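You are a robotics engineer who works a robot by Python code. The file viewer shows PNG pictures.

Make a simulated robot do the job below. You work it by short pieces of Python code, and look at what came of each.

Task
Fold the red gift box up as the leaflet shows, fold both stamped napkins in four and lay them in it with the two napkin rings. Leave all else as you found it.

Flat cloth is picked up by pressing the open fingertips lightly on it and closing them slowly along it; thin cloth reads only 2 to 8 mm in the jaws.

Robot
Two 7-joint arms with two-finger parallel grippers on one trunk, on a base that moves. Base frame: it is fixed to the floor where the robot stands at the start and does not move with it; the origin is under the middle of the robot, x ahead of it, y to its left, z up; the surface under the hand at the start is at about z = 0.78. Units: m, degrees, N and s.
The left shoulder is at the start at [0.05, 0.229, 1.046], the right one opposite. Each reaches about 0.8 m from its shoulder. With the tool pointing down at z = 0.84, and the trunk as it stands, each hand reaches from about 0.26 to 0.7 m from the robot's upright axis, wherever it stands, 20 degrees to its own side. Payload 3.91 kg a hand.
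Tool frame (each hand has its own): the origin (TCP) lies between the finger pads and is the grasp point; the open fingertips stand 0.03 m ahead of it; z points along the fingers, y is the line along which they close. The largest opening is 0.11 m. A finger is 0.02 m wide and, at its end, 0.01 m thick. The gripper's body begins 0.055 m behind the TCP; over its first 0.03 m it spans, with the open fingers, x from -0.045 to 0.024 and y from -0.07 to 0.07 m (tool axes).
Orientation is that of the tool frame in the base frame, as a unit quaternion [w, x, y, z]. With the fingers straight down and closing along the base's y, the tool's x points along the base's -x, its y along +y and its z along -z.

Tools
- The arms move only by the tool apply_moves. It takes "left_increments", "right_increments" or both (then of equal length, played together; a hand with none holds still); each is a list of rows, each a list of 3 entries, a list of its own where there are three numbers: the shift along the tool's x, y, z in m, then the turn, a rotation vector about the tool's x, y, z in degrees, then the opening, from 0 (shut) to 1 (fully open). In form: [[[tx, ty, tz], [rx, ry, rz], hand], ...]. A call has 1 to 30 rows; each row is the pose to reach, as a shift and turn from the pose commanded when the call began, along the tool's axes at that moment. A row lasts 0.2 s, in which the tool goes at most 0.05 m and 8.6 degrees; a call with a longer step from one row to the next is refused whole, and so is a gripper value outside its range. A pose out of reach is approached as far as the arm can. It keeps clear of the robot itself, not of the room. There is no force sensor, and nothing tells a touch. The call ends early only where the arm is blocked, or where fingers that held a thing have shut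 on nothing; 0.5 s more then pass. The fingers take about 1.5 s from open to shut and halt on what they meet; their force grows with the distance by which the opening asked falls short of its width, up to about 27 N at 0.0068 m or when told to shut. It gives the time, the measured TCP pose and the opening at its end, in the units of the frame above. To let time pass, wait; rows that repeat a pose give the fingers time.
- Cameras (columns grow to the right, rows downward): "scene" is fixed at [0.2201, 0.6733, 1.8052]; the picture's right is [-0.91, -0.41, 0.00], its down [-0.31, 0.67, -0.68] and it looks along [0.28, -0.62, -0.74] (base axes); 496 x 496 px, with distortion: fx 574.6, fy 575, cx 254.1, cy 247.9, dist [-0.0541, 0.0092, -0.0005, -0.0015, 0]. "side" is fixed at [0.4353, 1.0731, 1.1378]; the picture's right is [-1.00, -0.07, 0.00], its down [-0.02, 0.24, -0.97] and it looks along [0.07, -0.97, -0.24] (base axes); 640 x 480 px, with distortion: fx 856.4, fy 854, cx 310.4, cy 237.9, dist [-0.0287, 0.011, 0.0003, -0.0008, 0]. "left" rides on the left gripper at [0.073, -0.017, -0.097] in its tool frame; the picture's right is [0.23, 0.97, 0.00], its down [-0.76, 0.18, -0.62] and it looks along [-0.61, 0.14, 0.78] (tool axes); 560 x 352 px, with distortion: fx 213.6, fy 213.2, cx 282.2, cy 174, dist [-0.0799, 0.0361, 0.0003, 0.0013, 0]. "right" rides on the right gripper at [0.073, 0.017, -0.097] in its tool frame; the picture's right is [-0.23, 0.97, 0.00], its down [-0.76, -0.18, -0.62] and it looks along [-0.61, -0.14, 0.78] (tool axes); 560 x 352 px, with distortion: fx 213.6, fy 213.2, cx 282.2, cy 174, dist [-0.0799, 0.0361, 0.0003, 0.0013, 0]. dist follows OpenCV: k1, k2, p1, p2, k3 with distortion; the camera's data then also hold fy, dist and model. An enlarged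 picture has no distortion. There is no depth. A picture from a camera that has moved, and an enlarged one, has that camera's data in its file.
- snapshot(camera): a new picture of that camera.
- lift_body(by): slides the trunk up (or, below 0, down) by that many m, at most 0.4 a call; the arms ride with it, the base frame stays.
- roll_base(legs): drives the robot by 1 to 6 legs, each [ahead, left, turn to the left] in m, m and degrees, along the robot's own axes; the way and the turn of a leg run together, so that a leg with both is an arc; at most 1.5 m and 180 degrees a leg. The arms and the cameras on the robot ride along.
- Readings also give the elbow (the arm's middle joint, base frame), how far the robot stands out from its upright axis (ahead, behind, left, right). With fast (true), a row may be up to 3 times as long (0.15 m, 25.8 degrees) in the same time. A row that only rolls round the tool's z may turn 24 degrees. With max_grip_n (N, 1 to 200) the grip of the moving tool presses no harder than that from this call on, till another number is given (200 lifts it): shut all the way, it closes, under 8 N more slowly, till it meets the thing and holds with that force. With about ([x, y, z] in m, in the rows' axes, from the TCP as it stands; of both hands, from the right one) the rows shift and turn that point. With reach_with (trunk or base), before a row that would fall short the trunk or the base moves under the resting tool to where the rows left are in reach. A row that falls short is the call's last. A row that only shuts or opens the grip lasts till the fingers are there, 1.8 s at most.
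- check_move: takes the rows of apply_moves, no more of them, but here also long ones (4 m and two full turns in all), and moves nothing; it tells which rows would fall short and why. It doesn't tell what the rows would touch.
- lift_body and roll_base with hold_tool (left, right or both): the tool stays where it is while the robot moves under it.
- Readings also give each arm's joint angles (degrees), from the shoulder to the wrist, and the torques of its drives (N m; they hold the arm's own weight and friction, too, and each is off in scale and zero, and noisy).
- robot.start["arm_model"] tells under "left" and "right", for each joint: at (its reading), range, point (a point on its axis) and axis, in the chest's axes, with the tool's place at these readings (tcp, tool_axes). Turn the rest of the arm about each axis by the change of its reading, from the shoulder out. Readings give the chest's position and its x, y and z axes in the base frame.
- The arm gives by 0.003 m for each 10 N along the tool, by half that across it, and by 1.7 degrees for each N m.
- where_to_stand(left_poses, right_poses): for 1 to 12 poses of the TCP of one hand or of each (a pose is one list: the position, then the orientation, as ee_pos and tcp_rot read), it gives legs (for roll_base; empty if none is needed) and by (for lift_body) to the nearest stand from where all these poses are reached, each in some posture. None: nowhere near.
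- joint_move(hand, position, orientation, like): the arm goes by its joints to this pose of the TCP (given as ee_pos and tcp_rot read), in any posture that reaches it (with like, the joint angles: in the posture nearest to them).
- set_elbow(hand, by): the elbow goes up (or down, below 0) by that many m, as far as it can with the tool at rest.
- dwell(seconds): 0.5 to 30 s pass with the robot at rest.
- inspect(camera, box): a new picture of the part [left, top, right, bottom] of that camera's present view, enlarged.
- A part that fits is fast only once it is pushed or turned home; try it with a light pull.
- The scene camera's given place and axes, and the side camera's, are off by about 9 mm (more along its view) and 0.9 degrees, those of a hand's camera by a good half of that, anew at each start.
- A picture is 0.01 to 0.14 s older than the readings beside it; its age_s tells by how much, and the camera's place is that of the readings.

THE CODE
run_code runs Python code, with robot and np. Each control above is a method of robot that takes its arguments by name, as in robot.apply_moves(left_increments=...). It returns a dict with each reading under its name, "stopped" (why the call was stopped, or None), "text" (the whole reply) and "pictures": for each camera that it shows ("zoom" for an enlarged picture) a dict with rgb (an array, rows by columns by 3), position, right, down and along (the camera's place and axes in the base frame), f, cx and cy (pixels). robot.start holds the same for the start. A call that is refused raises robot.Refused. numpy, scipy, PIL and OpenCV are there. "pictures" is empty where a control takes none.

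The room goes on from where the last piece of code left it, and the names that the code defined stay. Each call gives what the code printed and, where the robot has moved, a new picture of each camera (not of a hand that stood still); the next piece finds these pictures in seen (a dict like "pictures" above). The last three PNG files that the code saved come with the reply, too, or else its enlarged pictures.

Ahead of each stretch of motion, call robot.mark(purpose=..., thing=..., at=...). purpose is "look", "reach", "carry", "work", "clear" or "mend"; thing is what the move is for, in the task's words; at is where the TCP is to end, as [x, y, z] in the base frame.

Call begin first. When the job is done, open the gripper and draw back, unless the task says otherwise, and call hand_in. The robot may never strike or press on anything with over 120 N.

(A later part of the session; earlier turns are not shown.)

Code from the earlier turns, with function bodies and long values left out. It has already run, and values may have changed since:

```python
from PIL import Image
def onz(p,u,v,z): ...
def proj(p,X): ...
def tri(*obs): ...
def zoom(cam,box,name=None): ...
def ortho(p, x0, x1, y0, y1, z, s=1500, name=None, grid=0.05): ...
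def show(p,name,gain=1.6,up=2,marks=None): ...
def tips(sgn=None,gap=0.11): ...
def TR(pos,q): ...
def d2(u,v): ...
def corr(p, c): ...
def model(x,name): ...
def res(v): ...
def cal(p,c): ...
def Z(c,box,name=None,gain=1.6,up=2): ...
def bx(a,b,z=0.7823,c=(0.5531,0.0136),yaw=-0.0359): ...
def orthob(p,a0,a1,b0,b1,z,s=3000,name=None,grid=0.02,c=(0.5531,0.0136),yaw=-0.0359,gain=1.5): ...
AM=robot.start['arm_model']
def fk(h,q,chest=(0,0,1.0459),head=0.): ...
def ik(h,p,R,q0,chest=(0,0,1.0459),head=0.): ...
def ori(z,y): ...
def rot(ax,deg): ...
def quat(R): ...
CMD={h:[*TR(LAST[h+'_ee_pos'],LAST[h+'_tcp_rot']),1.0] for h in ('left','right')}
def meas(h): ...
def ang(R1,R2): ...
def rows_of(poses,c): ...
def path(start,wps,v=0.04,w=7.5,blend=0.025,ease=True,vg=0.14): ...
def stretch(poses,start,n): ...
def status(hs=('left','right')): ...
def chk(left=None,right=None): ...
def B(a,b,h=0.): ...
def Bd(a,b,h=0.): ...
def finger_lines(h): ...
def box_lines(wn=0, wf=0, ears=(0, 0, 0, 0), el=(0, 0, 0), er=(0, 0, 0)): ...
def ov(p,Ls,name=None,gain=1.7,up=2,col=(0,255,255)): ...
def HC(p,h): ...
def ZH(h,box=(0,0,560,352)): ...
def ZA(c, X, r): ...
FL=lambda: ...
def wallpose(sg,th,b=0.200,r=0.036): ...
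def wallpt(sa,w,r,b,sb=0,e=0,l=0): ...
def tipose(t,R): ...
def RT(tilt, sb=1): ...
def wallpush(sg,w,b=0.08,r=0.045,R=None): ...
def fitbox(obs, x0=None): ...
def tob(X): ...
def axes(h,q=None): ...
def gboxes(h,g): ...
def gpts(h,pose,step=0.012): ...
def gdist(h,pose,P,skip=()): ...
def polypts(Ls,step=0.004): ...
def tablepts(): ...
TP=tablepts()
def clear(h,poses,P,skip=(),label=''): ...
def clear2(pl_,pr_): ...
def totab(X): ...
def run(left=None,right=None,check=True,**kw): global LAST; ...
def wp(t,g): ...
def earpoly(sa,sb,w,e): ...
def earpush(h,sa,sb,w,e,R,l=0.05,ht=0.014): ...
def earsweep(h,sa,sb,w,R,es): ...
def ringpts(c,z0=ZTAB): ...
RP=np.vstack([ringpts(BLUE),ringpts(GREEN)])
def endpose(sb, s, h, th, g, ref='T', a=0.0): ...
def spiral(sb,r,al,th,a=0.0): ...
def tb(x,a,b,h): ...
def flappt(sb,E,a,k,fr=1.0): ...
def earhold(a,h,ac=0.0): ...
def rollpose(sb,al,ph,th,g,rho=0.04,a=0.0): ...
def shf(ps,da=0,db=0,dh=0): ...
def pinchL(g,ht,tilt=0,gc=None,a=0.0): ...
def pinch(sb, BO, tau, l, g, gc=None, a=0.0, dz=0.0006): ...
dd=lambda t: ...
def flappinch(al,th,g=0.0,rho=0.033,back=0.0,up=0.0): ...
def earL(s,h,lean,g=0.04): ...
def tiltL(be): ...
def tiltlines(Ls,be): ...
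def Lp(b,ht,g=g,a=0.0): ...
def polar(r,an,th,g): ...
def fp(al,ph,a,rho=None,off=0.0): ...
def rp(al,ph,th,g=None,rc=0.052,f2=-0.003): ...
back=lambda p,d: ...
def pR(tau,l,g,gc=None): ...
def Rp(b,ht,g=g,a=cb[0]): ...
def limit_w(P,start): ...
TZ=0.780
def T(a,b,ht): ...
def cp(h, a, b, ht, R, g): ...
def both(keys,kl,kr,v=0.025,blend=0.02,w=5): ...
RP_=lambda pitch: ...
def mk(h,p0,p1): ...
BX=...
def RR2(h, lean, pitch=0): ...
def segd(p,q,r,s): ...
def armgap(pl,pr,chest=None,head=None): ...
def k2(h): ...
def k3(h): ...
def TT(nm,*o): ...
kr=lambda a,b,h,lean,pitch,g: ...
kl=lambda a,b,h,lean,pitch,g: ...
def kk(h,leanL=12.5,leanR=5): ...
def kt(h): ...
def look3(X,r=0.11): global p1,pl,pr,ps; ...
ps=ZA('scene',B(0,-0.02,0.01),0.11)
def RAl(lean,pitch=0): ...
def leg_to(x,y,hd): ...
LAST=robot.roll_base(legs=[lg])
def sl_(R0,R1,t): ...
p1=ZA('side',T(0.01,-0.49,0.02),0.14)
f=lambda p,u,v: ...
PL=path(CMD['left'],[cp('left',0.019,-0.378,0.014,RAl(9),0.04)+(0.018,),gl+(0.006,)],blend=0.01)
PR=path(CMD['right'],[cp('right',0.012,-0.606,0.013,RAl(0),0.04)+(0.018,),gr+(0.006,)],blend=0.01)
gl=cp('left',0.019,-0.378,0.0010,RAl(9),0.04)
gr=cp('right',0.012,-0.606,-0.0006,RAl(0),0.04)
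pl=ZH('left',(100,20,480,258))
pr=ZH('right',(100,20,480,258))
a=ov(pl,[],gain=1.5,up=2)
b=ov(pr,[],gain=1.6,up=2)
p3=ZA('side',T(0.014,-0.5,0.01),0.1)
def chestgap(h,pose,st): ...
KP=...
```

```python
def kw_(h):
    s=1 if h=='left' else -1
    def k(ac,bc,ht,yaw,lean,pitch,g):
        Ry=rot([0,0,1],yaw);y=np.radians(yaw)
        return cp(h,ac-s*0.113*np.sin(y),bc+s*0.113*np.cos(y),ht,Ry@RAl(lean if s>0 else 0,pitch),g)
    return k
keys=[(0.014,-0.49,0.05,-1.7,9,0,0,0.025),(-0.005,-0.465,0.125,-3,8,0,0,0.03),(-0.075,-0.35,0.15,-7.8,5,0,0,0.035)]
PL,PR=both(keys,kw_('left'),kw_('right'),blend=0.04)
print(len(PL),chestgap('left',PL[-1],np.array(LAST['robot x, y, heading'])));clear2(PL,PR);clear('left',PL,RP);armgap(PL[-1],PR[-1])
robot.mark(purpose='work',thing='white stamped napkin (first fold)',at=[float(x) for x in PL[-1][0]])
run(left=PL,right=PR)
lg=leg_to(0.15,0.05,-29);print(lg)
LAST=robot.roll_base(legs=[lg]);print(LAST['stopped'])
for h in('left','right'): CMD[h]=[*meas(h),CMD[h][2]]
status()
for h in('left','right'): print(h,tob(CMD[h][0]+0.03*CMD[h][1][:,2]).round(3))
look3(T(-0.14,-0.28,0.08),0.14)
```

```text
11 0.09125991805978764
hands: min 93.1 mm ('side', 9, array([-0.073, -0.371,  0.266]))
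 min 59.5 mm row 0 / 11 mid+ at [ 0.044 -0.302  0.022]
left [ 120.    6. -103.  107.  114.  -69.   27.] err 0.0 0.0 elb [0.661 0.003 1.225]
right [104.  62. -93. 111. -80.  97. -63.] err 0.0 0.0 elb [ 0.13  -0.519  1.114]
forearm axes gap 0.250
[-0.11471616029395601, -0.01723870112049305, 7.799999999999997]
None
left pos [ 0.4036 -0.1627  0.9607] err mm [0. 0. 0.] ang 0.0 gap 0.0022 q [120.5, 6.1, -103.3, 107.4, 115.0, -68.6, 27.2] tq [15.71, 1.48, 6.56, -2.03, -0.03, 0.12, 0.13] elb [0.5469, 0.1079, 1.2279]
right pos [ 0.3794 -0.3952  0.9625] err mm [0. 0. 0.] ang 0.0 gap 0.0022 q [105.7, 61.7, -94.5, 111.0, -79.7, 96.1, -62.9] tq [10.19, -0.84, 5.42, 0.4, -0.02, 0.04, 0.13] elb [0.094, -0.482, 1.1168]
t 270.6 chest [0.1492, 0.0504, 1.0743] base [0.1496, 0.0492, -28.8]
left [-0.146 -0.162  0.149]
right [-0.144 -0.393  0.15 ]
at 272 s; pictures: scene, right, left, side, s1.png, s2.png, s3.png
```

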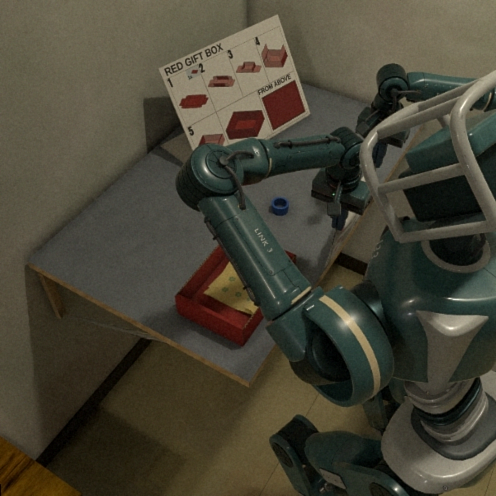

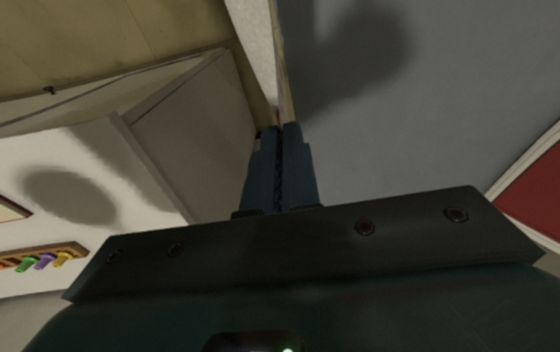

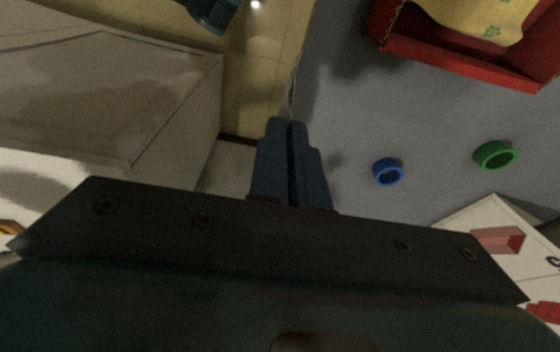

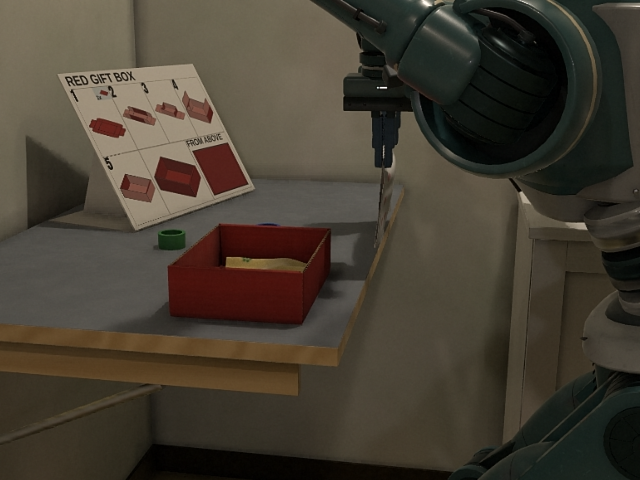

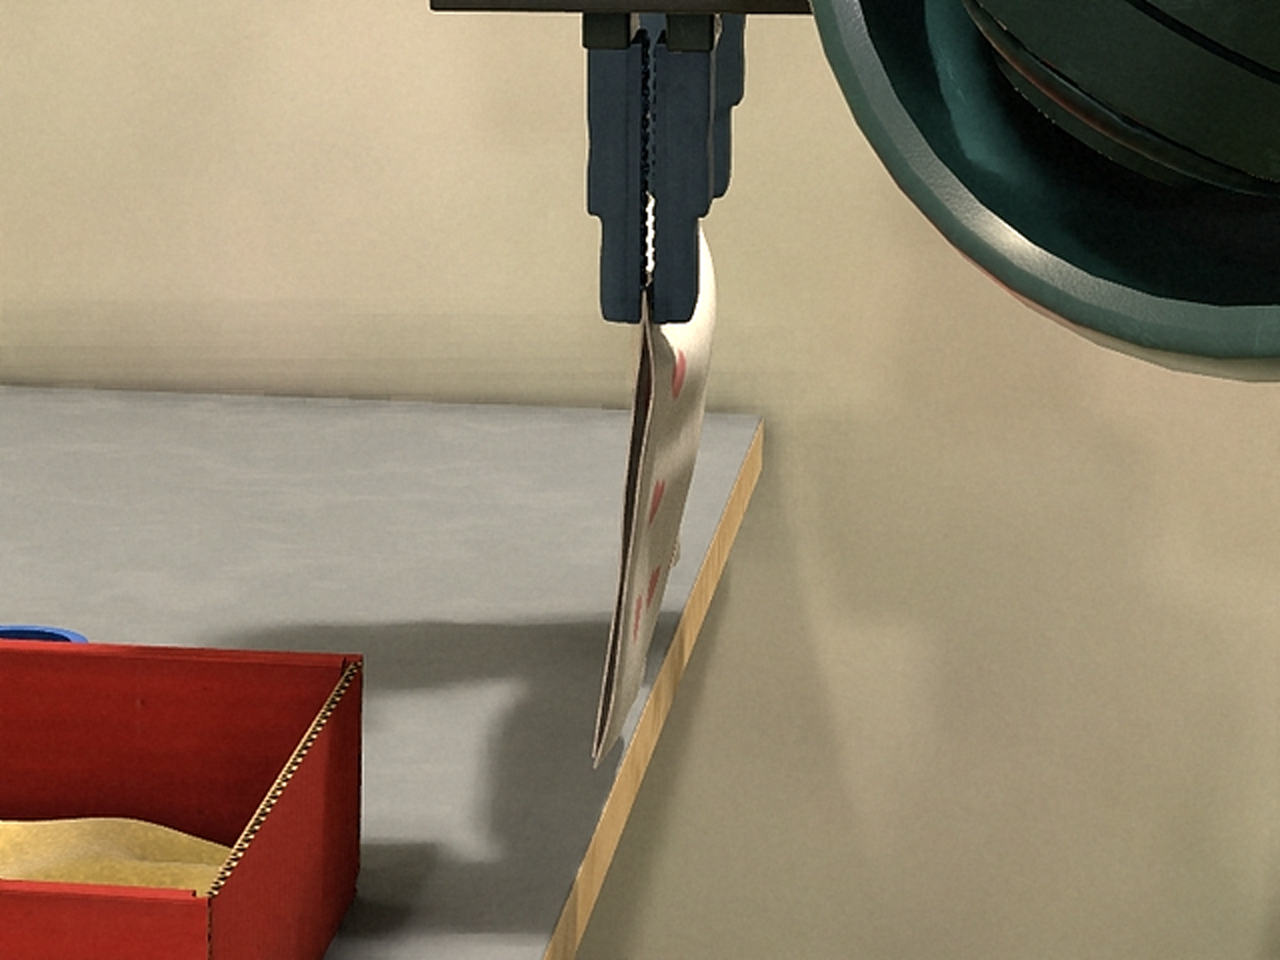

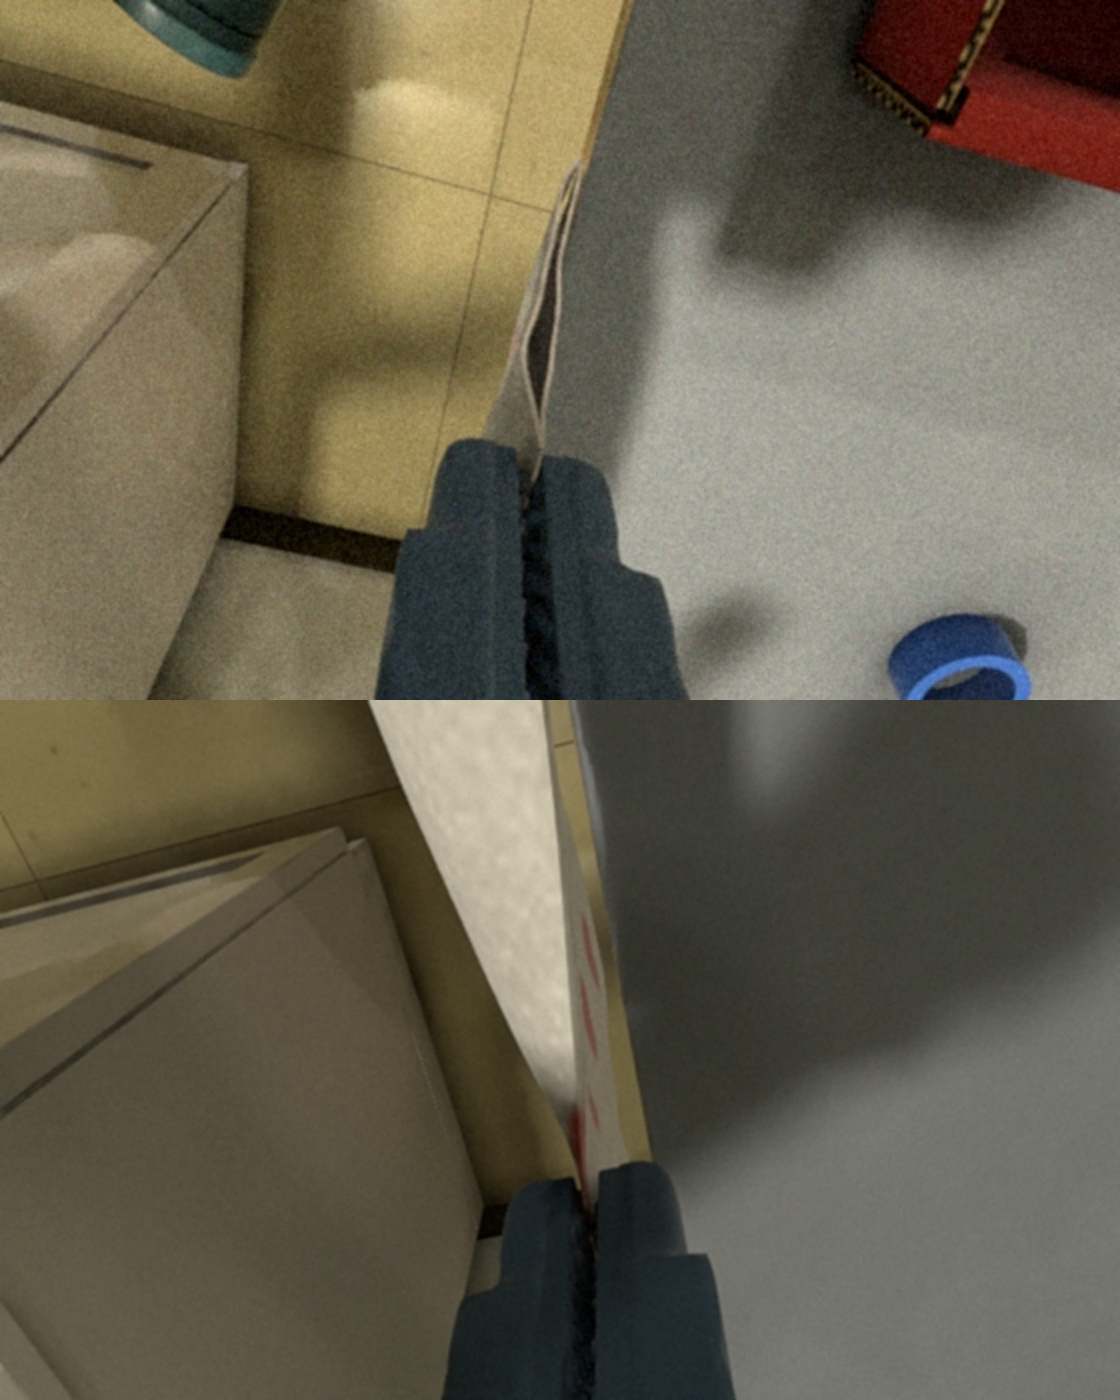

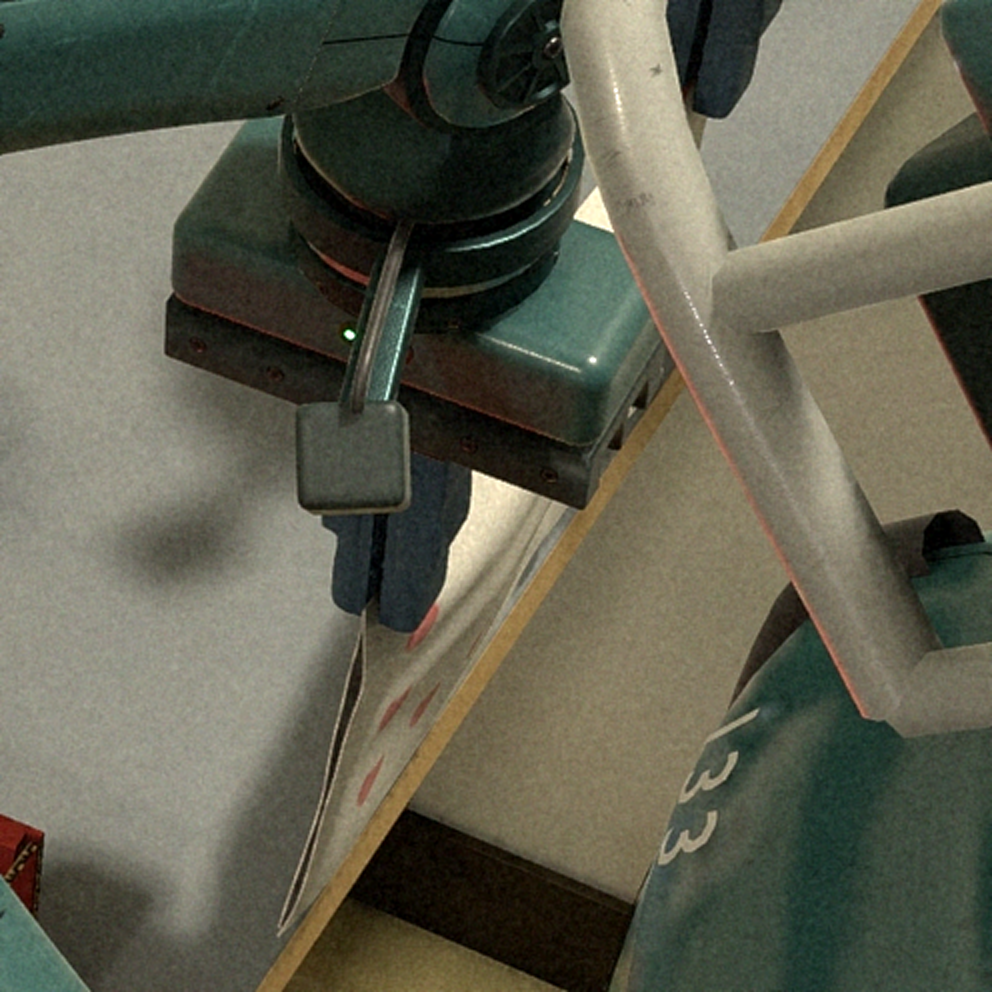

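```python
TT('left corner',(p1,596,768),(pl,580,163),(ps,280,935))
TT('L tip',(p1,645,320),(pl,540,462),(ps,367,612))
for u,v in((612,60),(590,160)): print('edge L cam',tob(onz(pl,*d2(u,v),TZ)).round(3))
for u,v in((272,940),(600,452),(800,190)): print('edge scene',tob(onz(ps,*d2(u,v),TZ)).round(3))
keys=[(-0.158,-0.272,0.122,0,5,0,0,0.018),(-0.118,-0.268,0.110,0,5,0,0,0.022),(-0.072,-0.266,0.083,0,5,-6,0,0.024),(-0.036,-0.266,0.044,0,5,-14,0,0.022),(-0.010,-0.266,0.0085,0,5,-22,0,0.014)]
PL,PR=both(keys,kw_('left'),kw_('right'),blend=0.015)
st=np.array(LAST['robot x, y, heading']);print(len(PL),min(chestgap('left',p,st) for p in PL));clear('left',PL,BX);clear('left',PL,RP);clear('right',PR,RP);clear('left',PL,TP);clear('right',PR,TP);armgap(PL[-1],PR[-1]);r=chk(left=PL,right=PR)
print(tob(TP).min(0),tob(TP).max(0)) if False else print(np.array([tob(x) for x in TP[::50]]).min(0),np.array([tob(x) for x in TP[::50]]).max(0))
```

```text
left corner [-0.1402 -0.1448  0.0267] [0.9 2.6 1.9]
L tip [-0.1477 -0.1558  0.1478] [2.4 3.3 1. ]
edge L cam [-0.133 -0.128 -0.002]
edge L cam [-0.132 -0.15  -0.002]
edge scene [-0.133 -0.164 -0.002]
edge scene [-0.134 -0.394 -0.002]
edge scene [-0.142 -0.541 -0.002]
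14 0.07815939423507673
 min 7.5 mm row 13 / 14 body at [ 0.077 -0.114  0.065]
 min 90.5 mm row 13 / 14 side at [ 0.051 -0.259  0.022]
 min 72.9 mm row 13 / 14 body at [ 0.056 -0.302  0.022]
 min 5.0 mm row 13 / 14 tip+ at [ 0.002 -0.139 -0.002]
 min 7.0 mm row 13 / 14 tip+ at [ 0.002 -0.391 -0.002]
left [  91.   14. -107.   74.  119.  -73.  -16.] err 0.0 0.0 elb [0.597 0.127 1.074]
right [  87.   20. -101.   50.  -82.  100.  -82.] err 0.0 0.0 elb [ 0.301 -0.394  1.053]
forearm axes gap 0.248
14 rows: every row is in reach
[-0.1367 -0.8119 -0.0025] [ 0.4706  0.1788 -0.0025]
at 272 s; pictures: scene, side
```

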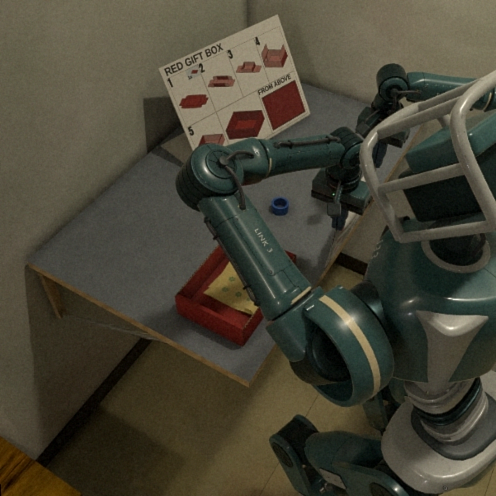

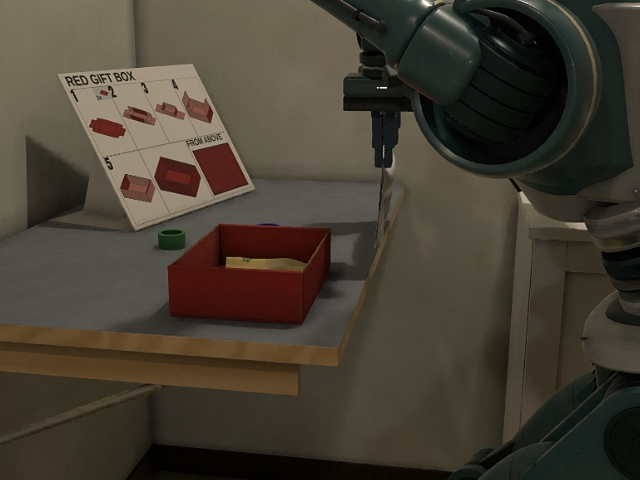

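```python
keys=[(-0.156,-0.276,0.122,0,5,0,0,0.018),(-0.116,-0.274,0.112,0,5,0,0,0.022),(-0.069,-0.273,0.086,0,5,-6,0,0.024),(-0.033,-0.273,0.046,0,5,-14,0,0.022),(-0.007,-0.273,0.0085,0,5,-20,0,0.014)]
PL,PR=both(keys,kw_('left'),kw_('right'),blend=0.015)
clear('left',PL,BX)
robot.mark(purpose='work',thing='white stamped napkin (first fold)',at=[float(x) for x in PL[-1][0]])
run(left=PL,right=PR)
status()
look3(T(-0.06,-0.27,0.01),0.13)
```

```text
min 14.5 mm row 13 / 14 body at [ 0.077 -0.114  0.065]
left pos [ 0.5524 -0.1751  0.8164] err mm [-0.2  0.4 -0.8] ang 0.2 gap 0.0022 q [92.9, 12.2, -109.8, 74.3, 119.7, -71.3, -14.9] tq [20.94, 0.16, 7.23, -0.79, 0.34, -0.04, 0.04] elb [0.5948, 0.1189, 1.083]
right pos [ 0.5265 -0.407   0.8191] err mm [0.1 0.1 0.2] ang 0.3 gap 0.0022 q [87.1, 20.8, -101.5, 50.8, -81.6, 98.5, -82.7] tq [16.81, 1.92, 4.02, 0.71, 0.08, 0.36, 0.12] elb [0.2971, -0.3979, 1.0548]
t 276.0 chest [0.1488, 0.0504, 1.0739] base [0.1491, 0.0495, -28.8]
at 276 s; pictures: scene, right, left, side, s1.png, s2.png, s3.png
```

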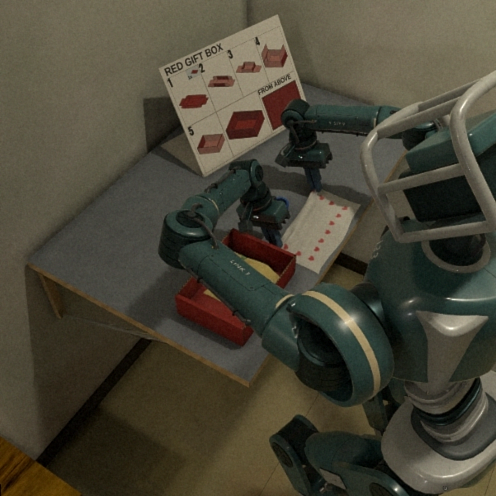

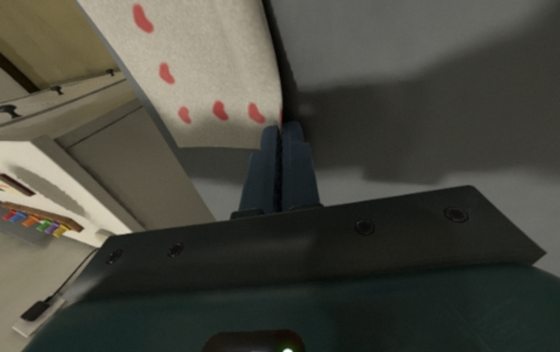

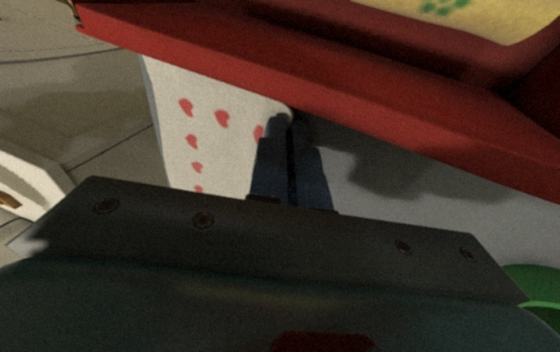

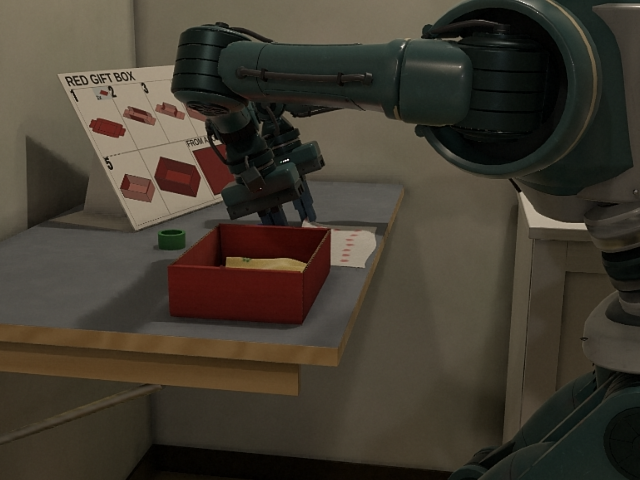

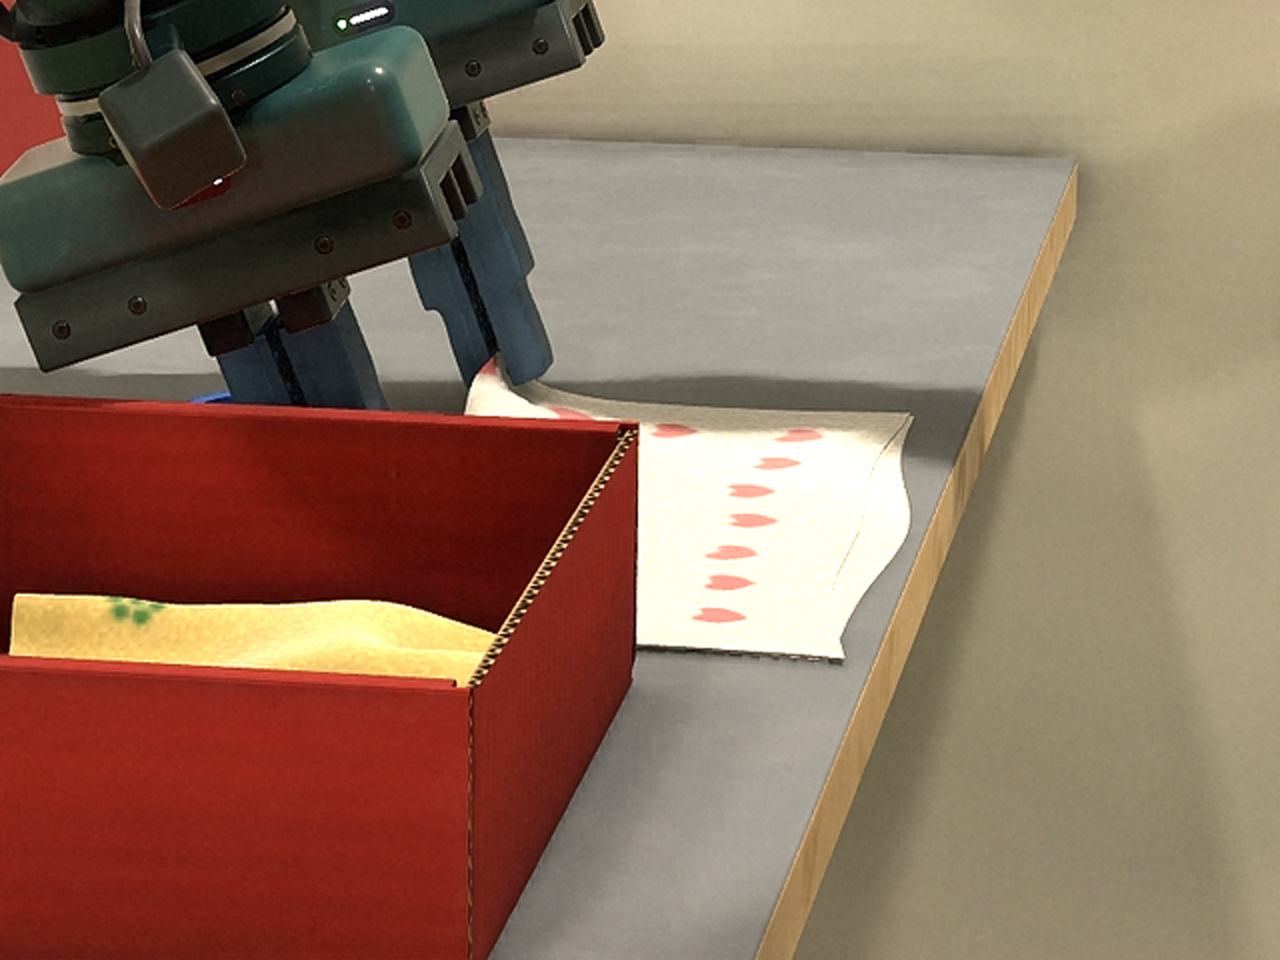

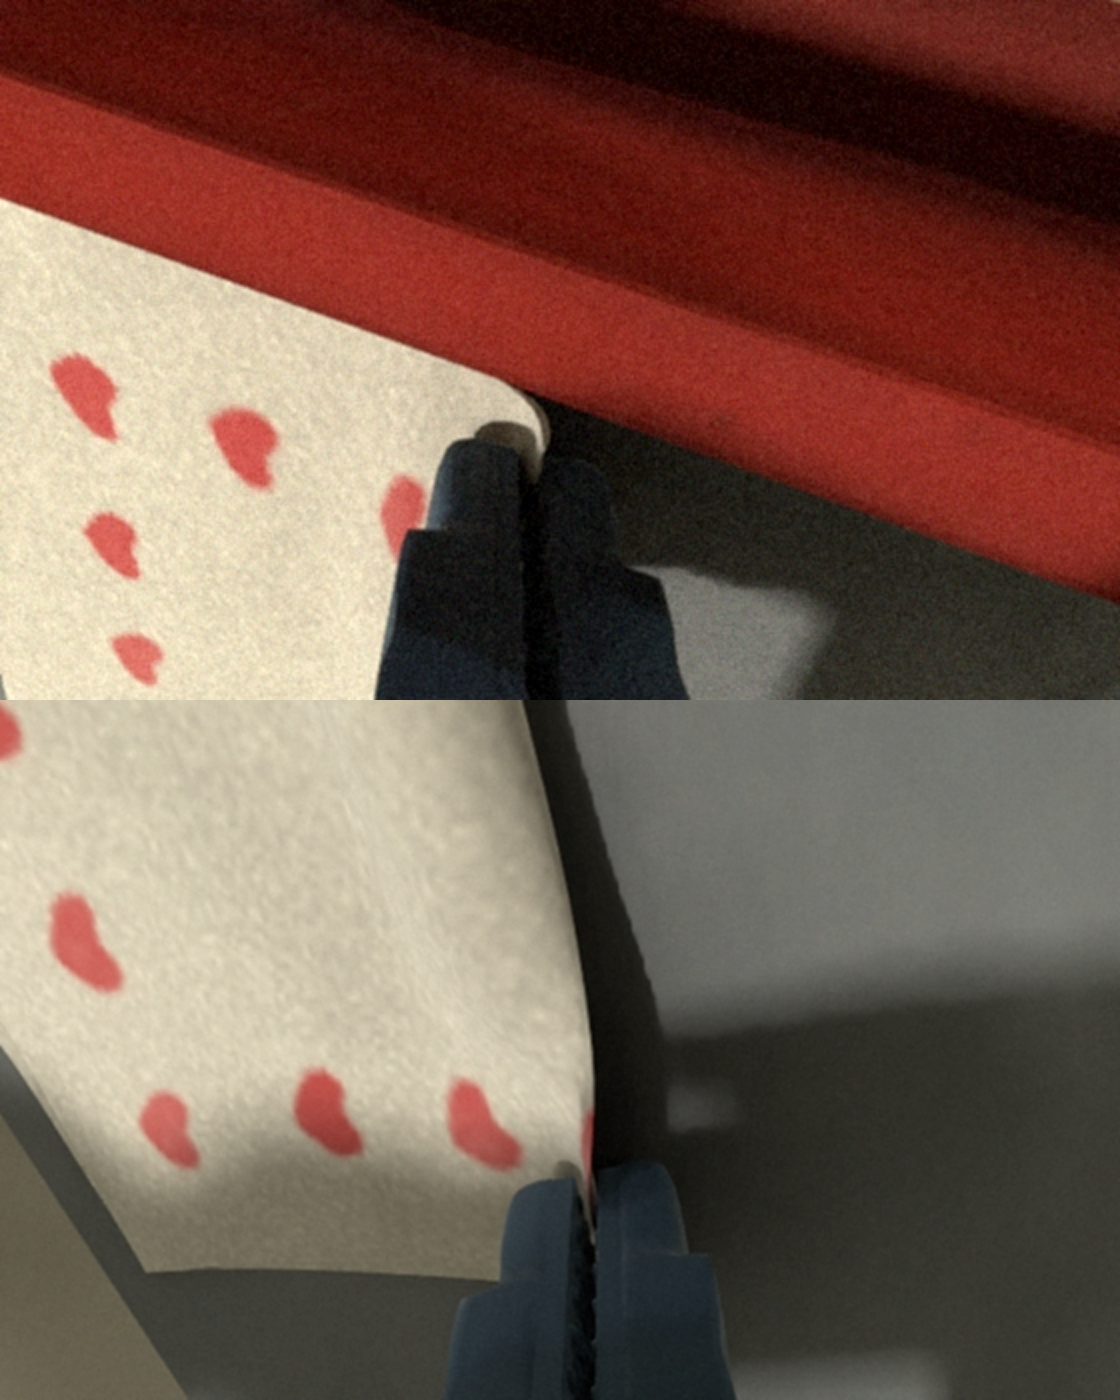

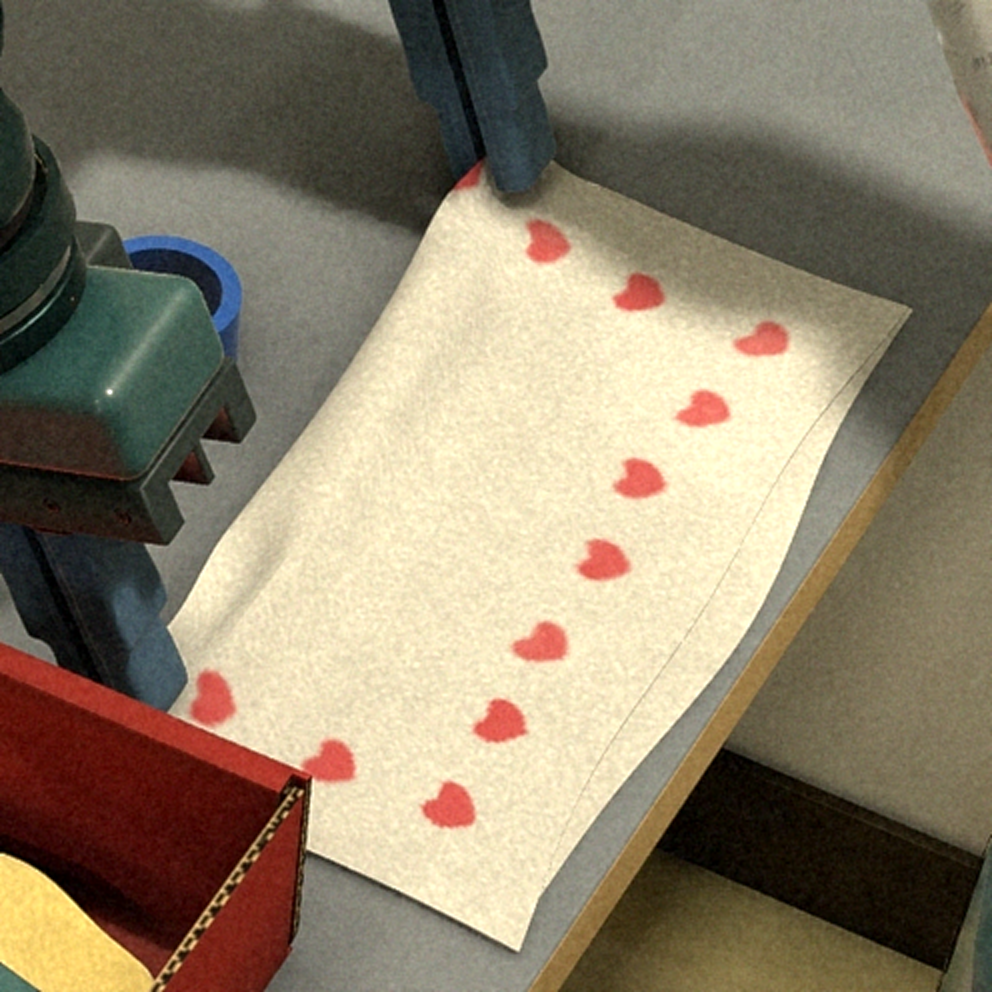

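```python
oL=kw_('left')(-0.007,-0.273,0.0105,0,5,-20,0.02);oR=kw_('right')(-0.007,-0.273,0.0105,0,5,-20,0.02)
gl=cp('left',-0.004,-0.273,0.05,RR2('left',8),0.042);gr=cp('right',-0.103,-0.273,0.05,RR2('right',6),0.042)
aL=kw_('left')(0.002,-0.274,0.04,0,5,-16,0.028);aR=kw_('right')(0.002,-0.273,0.04,0,5,-16,0.028)
PL=path(oL,[aL+(0.018,),(T(0.012,-0.215,0.09),sl_(aL[1],gl[1],0.65),0.36,0.03),gl+(0.025,)],blend=0.03,w=8)
PR=path(oR,[aR+(0.018,),(T(-0.085,-0.35,0.088),sl_(aR[1],gr[1],0.7),0.36,0.03),gr+(0.025,)],blend=0.03,w=8)
n=max(len(PL),len(PR));PL=stretch(PL,oL,n);PR=stretch(PR,oR,n);print(n)
clear('left',PL,BX);clear('left',PL,RP);clear('right',PR,RP);clear2(PL,PR);clear('left',[oL],TP);armgap(PL[-1],PR[-1]);r=chk(left=[oL]+PL,right=[oR]+PR)
print(min(chestgap('right',p,st) for p in PR))
```

```text
15
 min 15.6 mm row 0 / 15 body at [ 0.083 -0.114  0.065]
 min 30.4 mm row 12 / 15 tip+ at [ 0.027 -0.28   0.022]
 min 74.5 mm row 3 / 15 tip+ at [ 0.039 -0.3    0.022]
hands: min 22.1 mm ('side', 12, array([-0.052, -0.268,  0.144]))
 min 3.9 mm row 0 / 1 tip+ at [ 0.014 -0.151 -0.002]
left [  94.  -14. -105.   43.  112.  -83. -103.] err 0.0 0.0 elb [0.516 0.001 1.087]
right [  92.   47.  -96.  119.  -96.   81. -130.] err 0.0 0.0 elb [ 0.179 -0.47   1.078]
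forearm axes gap 0.148
16 rows: every row is in reach
0.12606103568031796
at 276 s; pictures: scene, side
```

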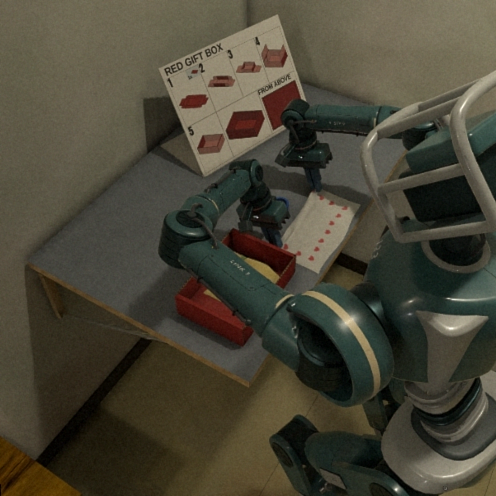

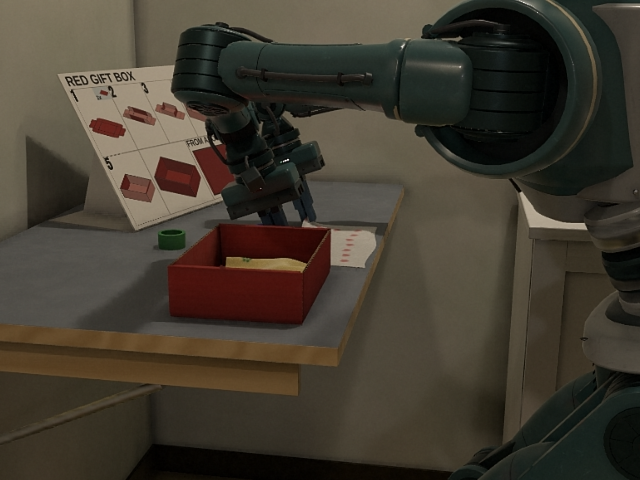

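```python
robot.mark(purpose='clear',thing='white stamped napkin',at=[float(x) for x in aL[0]])
k=4
run(left=[oL]+PL[:0],right=[oR]+PR[:0],max_grip_n=200) if False else None
robot.mark(purpose='reach',thing='white stamped napkin (second fold)',at=[float(x) for x in cp('left',-0.004,-0.273,0.0,RR2('left',8),0.042)[0]])
run(left=[oL]+PL,right=[oR]+PR,max_grip_n=200)
status()
ps=ZA('scene',T(-0.06,-0.27,0.01),0.14); ov(ps,FL(), 's3.png',gain=1.5,up=2)
pl=ZH('left');pr=ZH('right')
a=ov(pl,FL(),gain=1.5,up=2);b=ov(pr,FL(),gain=1.6,up=2);Image.fromarray(np.vstack([a,b])).save('s2.png')
p1=ZA('side',T(-0.06,-0.27,0.03),0.08);ov(p1,FL(),'s1.png',gain=1.5,up=2)
```

```text
left pos [ 0.5368 -0.2899  0.8595] err mm [ 0.4 -0.  -0.8] ang 0.3 gap 0.0407 q [91.3, -13.6, -100.6, 43.1, 107.0, -85.3, -102.1] tq [21.24, -0.43, 5.14, -0.91, 0.11, -0.08, 0.05] elb [0.519, 0.0018, 1.0792]
right pos [ 0.43   -0.2823  0.8626] err mm [-0.5  0.2  0.6] ang 0.3 gap 0.04 q [93.6, 46.5, -98.9, 118.7, -95.5, 79.3, -129.9] tq [10.82, 0.68, 5.56, 1.03, 0.01, -0.07, 0.17] elb [0.1789, -0.469, 1.0872]
t 279.7 chest [0.1487, 0.0501, 1.0754] base [0.1491, 0.0495, -28.8]
at 280 s; pictures: scene, right, left, side, s3.png, s2.png, s1.png
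```

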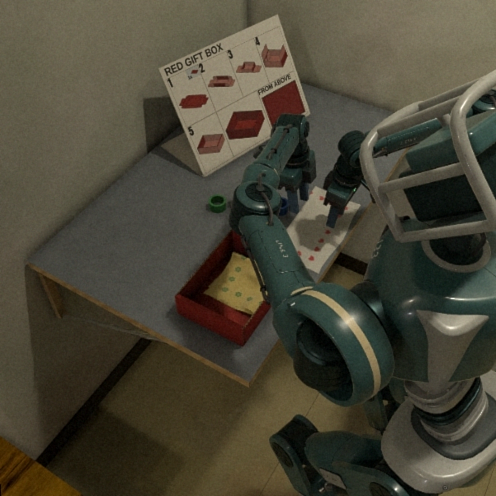

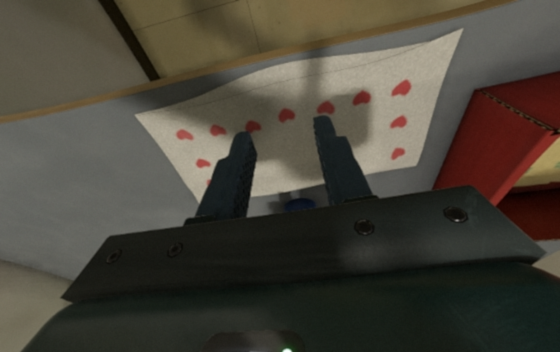

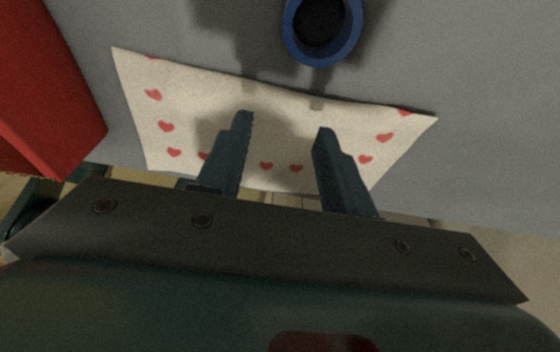

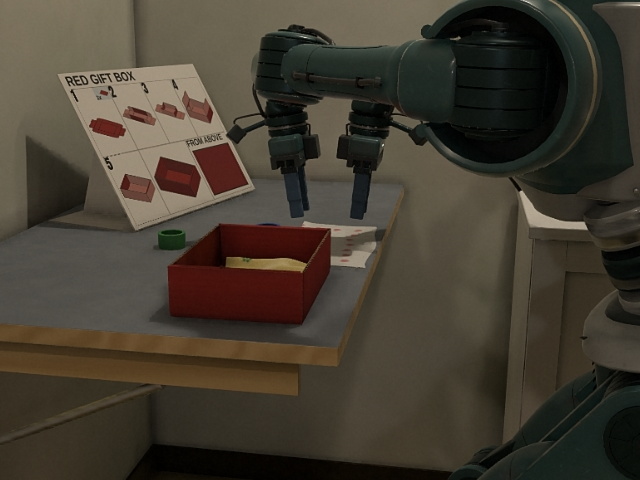

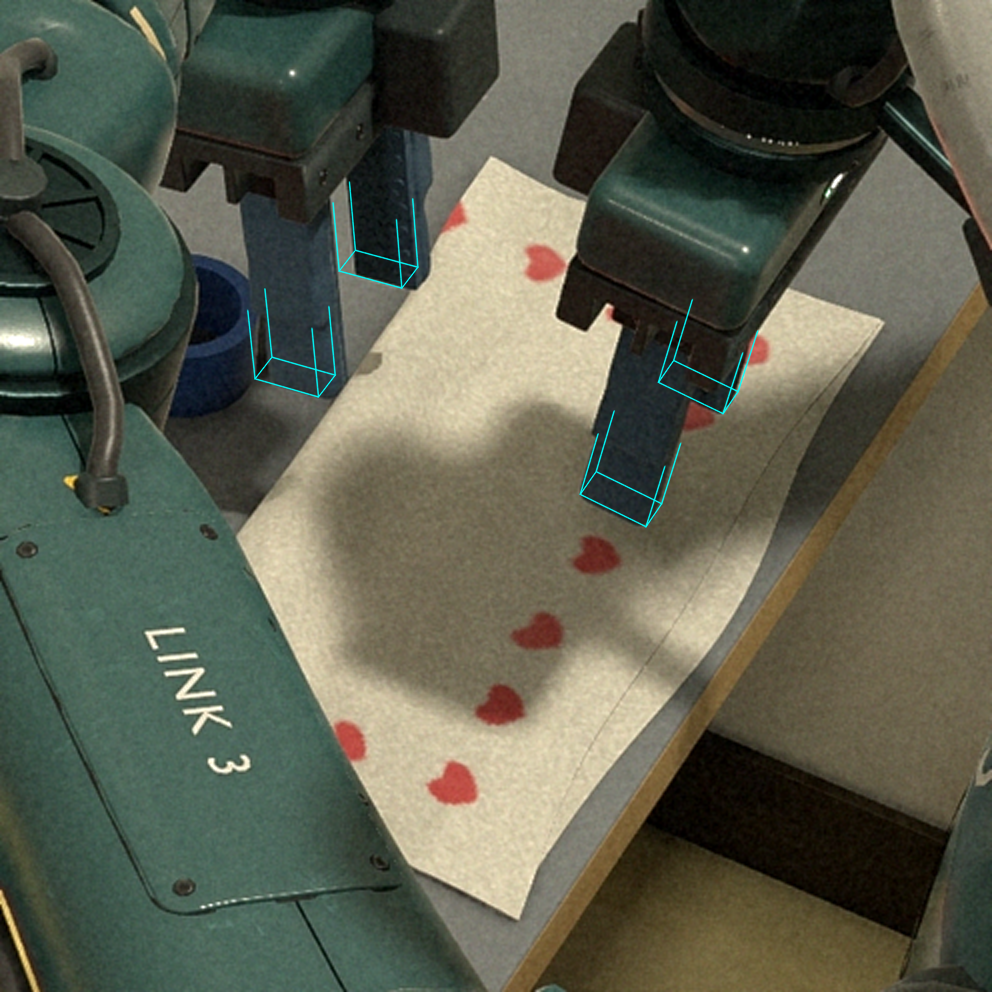

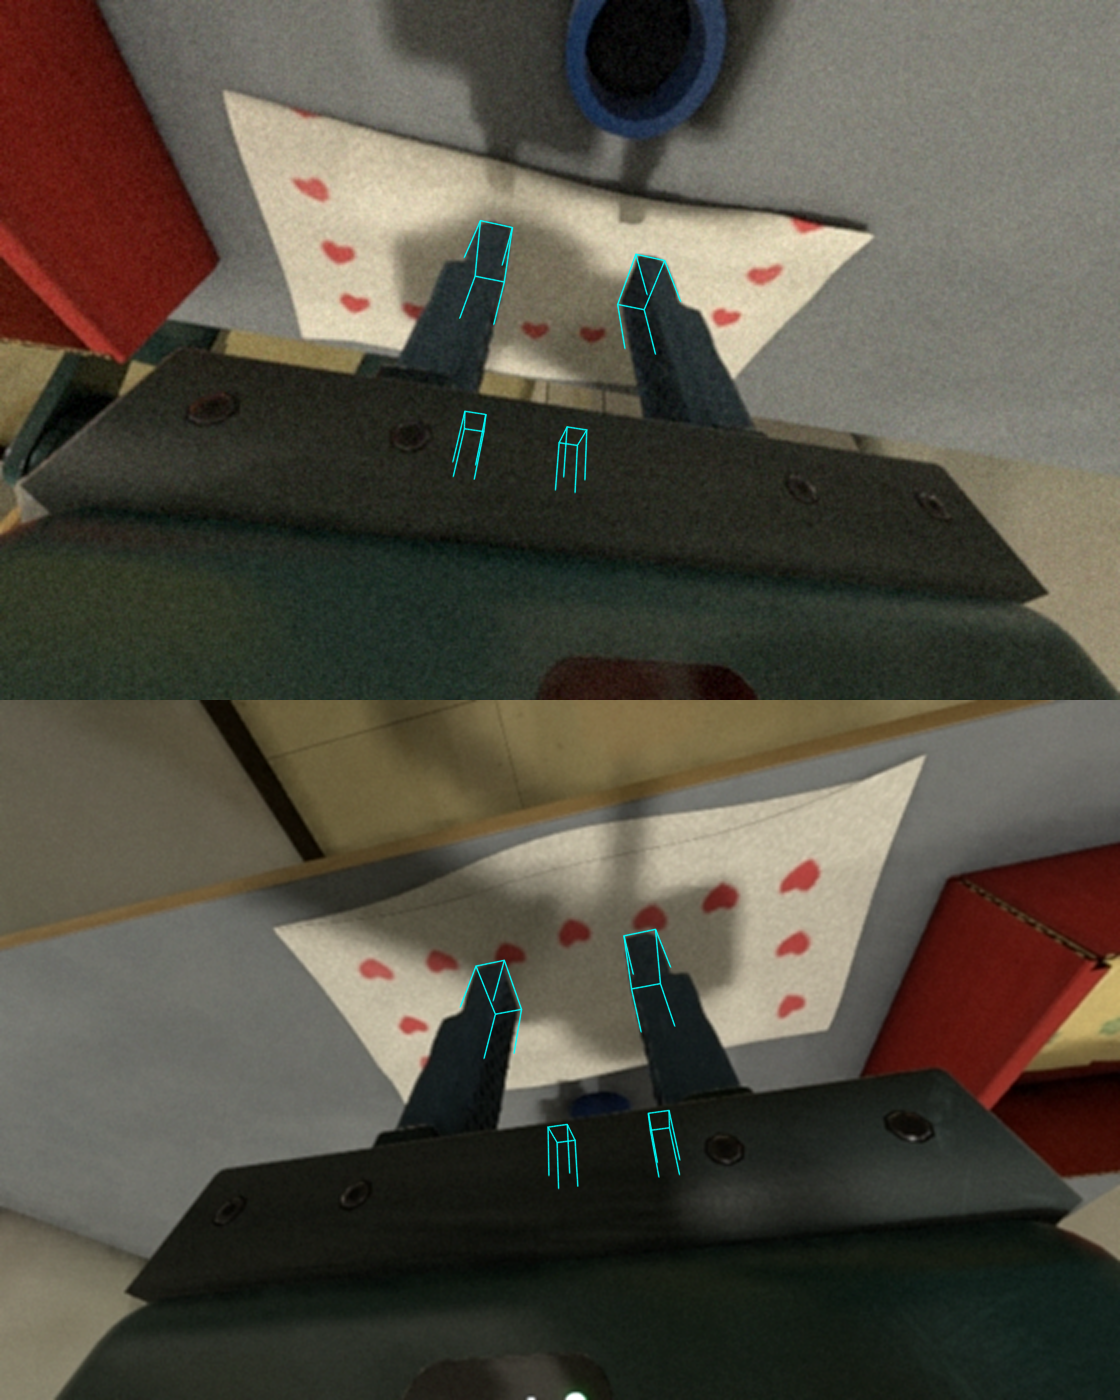

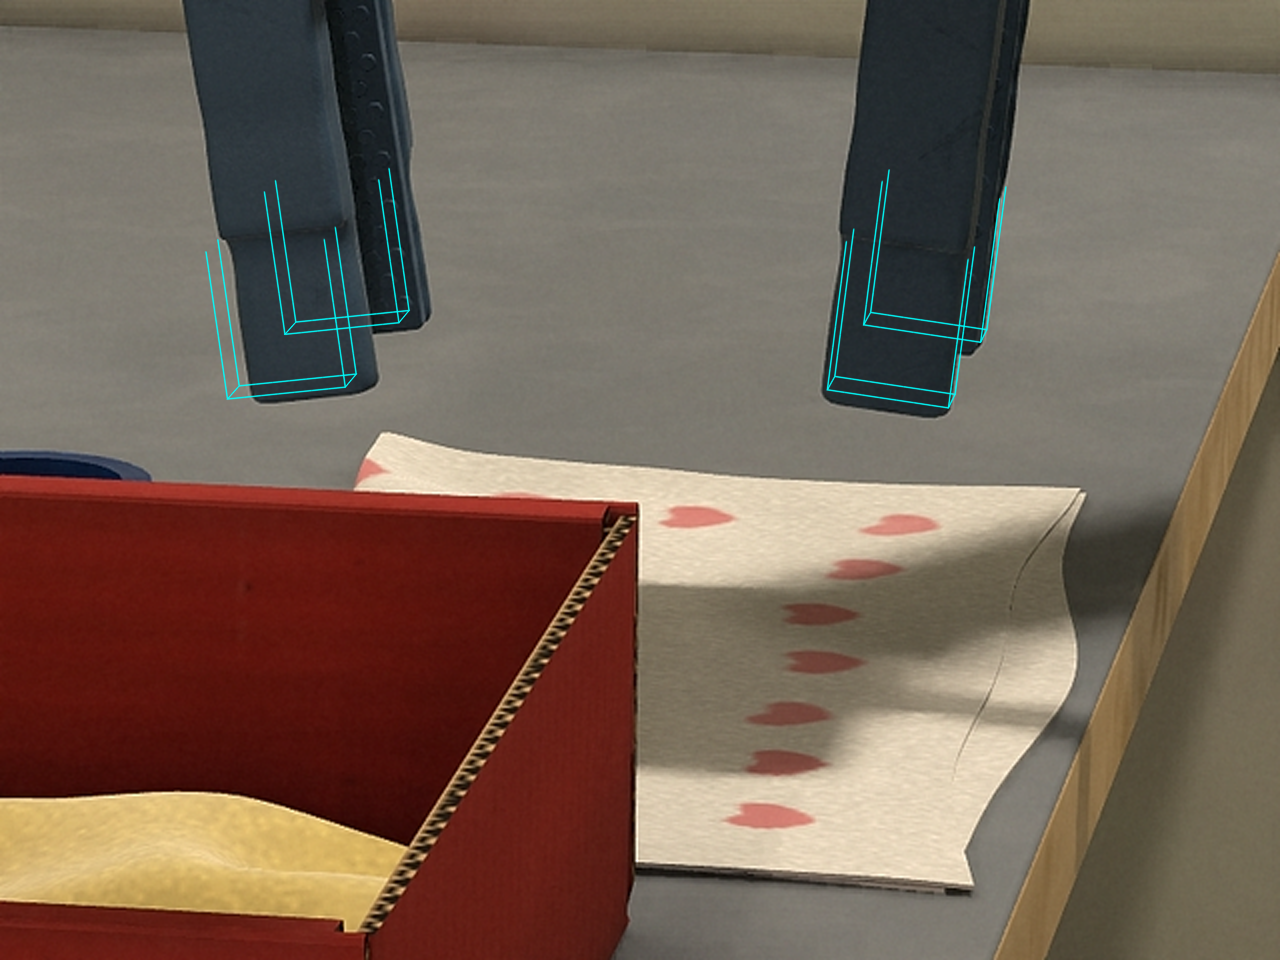

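```python
f=lambda p,u,v,h=0.002:tob(onz(p,*d2(u,v),TZ+h))[:2].round(4)
TT('fold L corner',(pl,223,90),(pr,829,329));TT('fold R corner',(pl,874,236),(ps,492,157),(p1,385,433))
for h in(0.004,0.007): print(h,'L cam: corners',f(pl,223,90,h),f(pl,874,236,h),'edge',f(pl,500,161,h),f(pl,570,181,h),f(pl,635,195,h))
print('R cam edge',[f(pr,u,v,h) for h in(0.004,0.007) for u,v in((520,389),(600,375))])
print('R cam: corners',f(pr,924,55),f(pr,274,228),'top edge',f(pr,590,160),'bottom edge',f(pr,585,128),'heart',f(pr,574,234))
print('L cam heart',f(pl,535,330),'ring near',tob(onz(pl,*d2(640,137),TZ+0.024)))
print('scene',f(ps,518,919),f(ps,884,321),f(ps,492,157,0.008),f(ps,300,455,0.005))
print(tob(meas('left')[0]+0.03*meas('left')[1][:,2]),tob(meas('right')[0]+0.03*meas('right')[1][:,2]))
```

```text
fold L corner [ 0.005  -0.1415 -0.0038] [0.6 0.6]
fold R corner [ 0.0095 -0.4041  0.0013] [2.3 0.7 1.7]
0.004 L cam: corners [ 0.0073 -0.1447] [ 0.0119 -0.4017] edge [ 0.0057 -0.2422] [ 0.0044 -0.2702] [ 0.005 -0.297]
0.007 L cam: corners [ 0.0086 -0.1469] [ 0.0131 -0.399 ] edge [ 0.007  -0.2425] [ 0.0058 -0.2699] [ 0.0064 -0.2963]
R cam edge [array([ 0.009, -0.328]), array([ 0.0075, -0.2762]), array([ 0.0055, -0.3267]), array([ 0.004 , -0.2758])]
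R cam: corners [-0.1289 -0.1425] [-0.1219 -0.4015] top edge [-0.1198 -0.2598] bottom edge [-0.1318 -0.2596] heart [-0.0893 -0.2725]
L cam heart [-0.0836 -0.2705] ring near [ 0.0329 -0.2871  0.0217]
scene [-0.1301 -0.141 ] [-0.1223 -0.4007] [ 0.007  -0.3999] [-0.0009 -0.2611]
[-0.0039 -0.2706  0.0475] [-0.1033 -0.2752  0.0505]
at 280 s; pictures: none, as the robot has not moved
```

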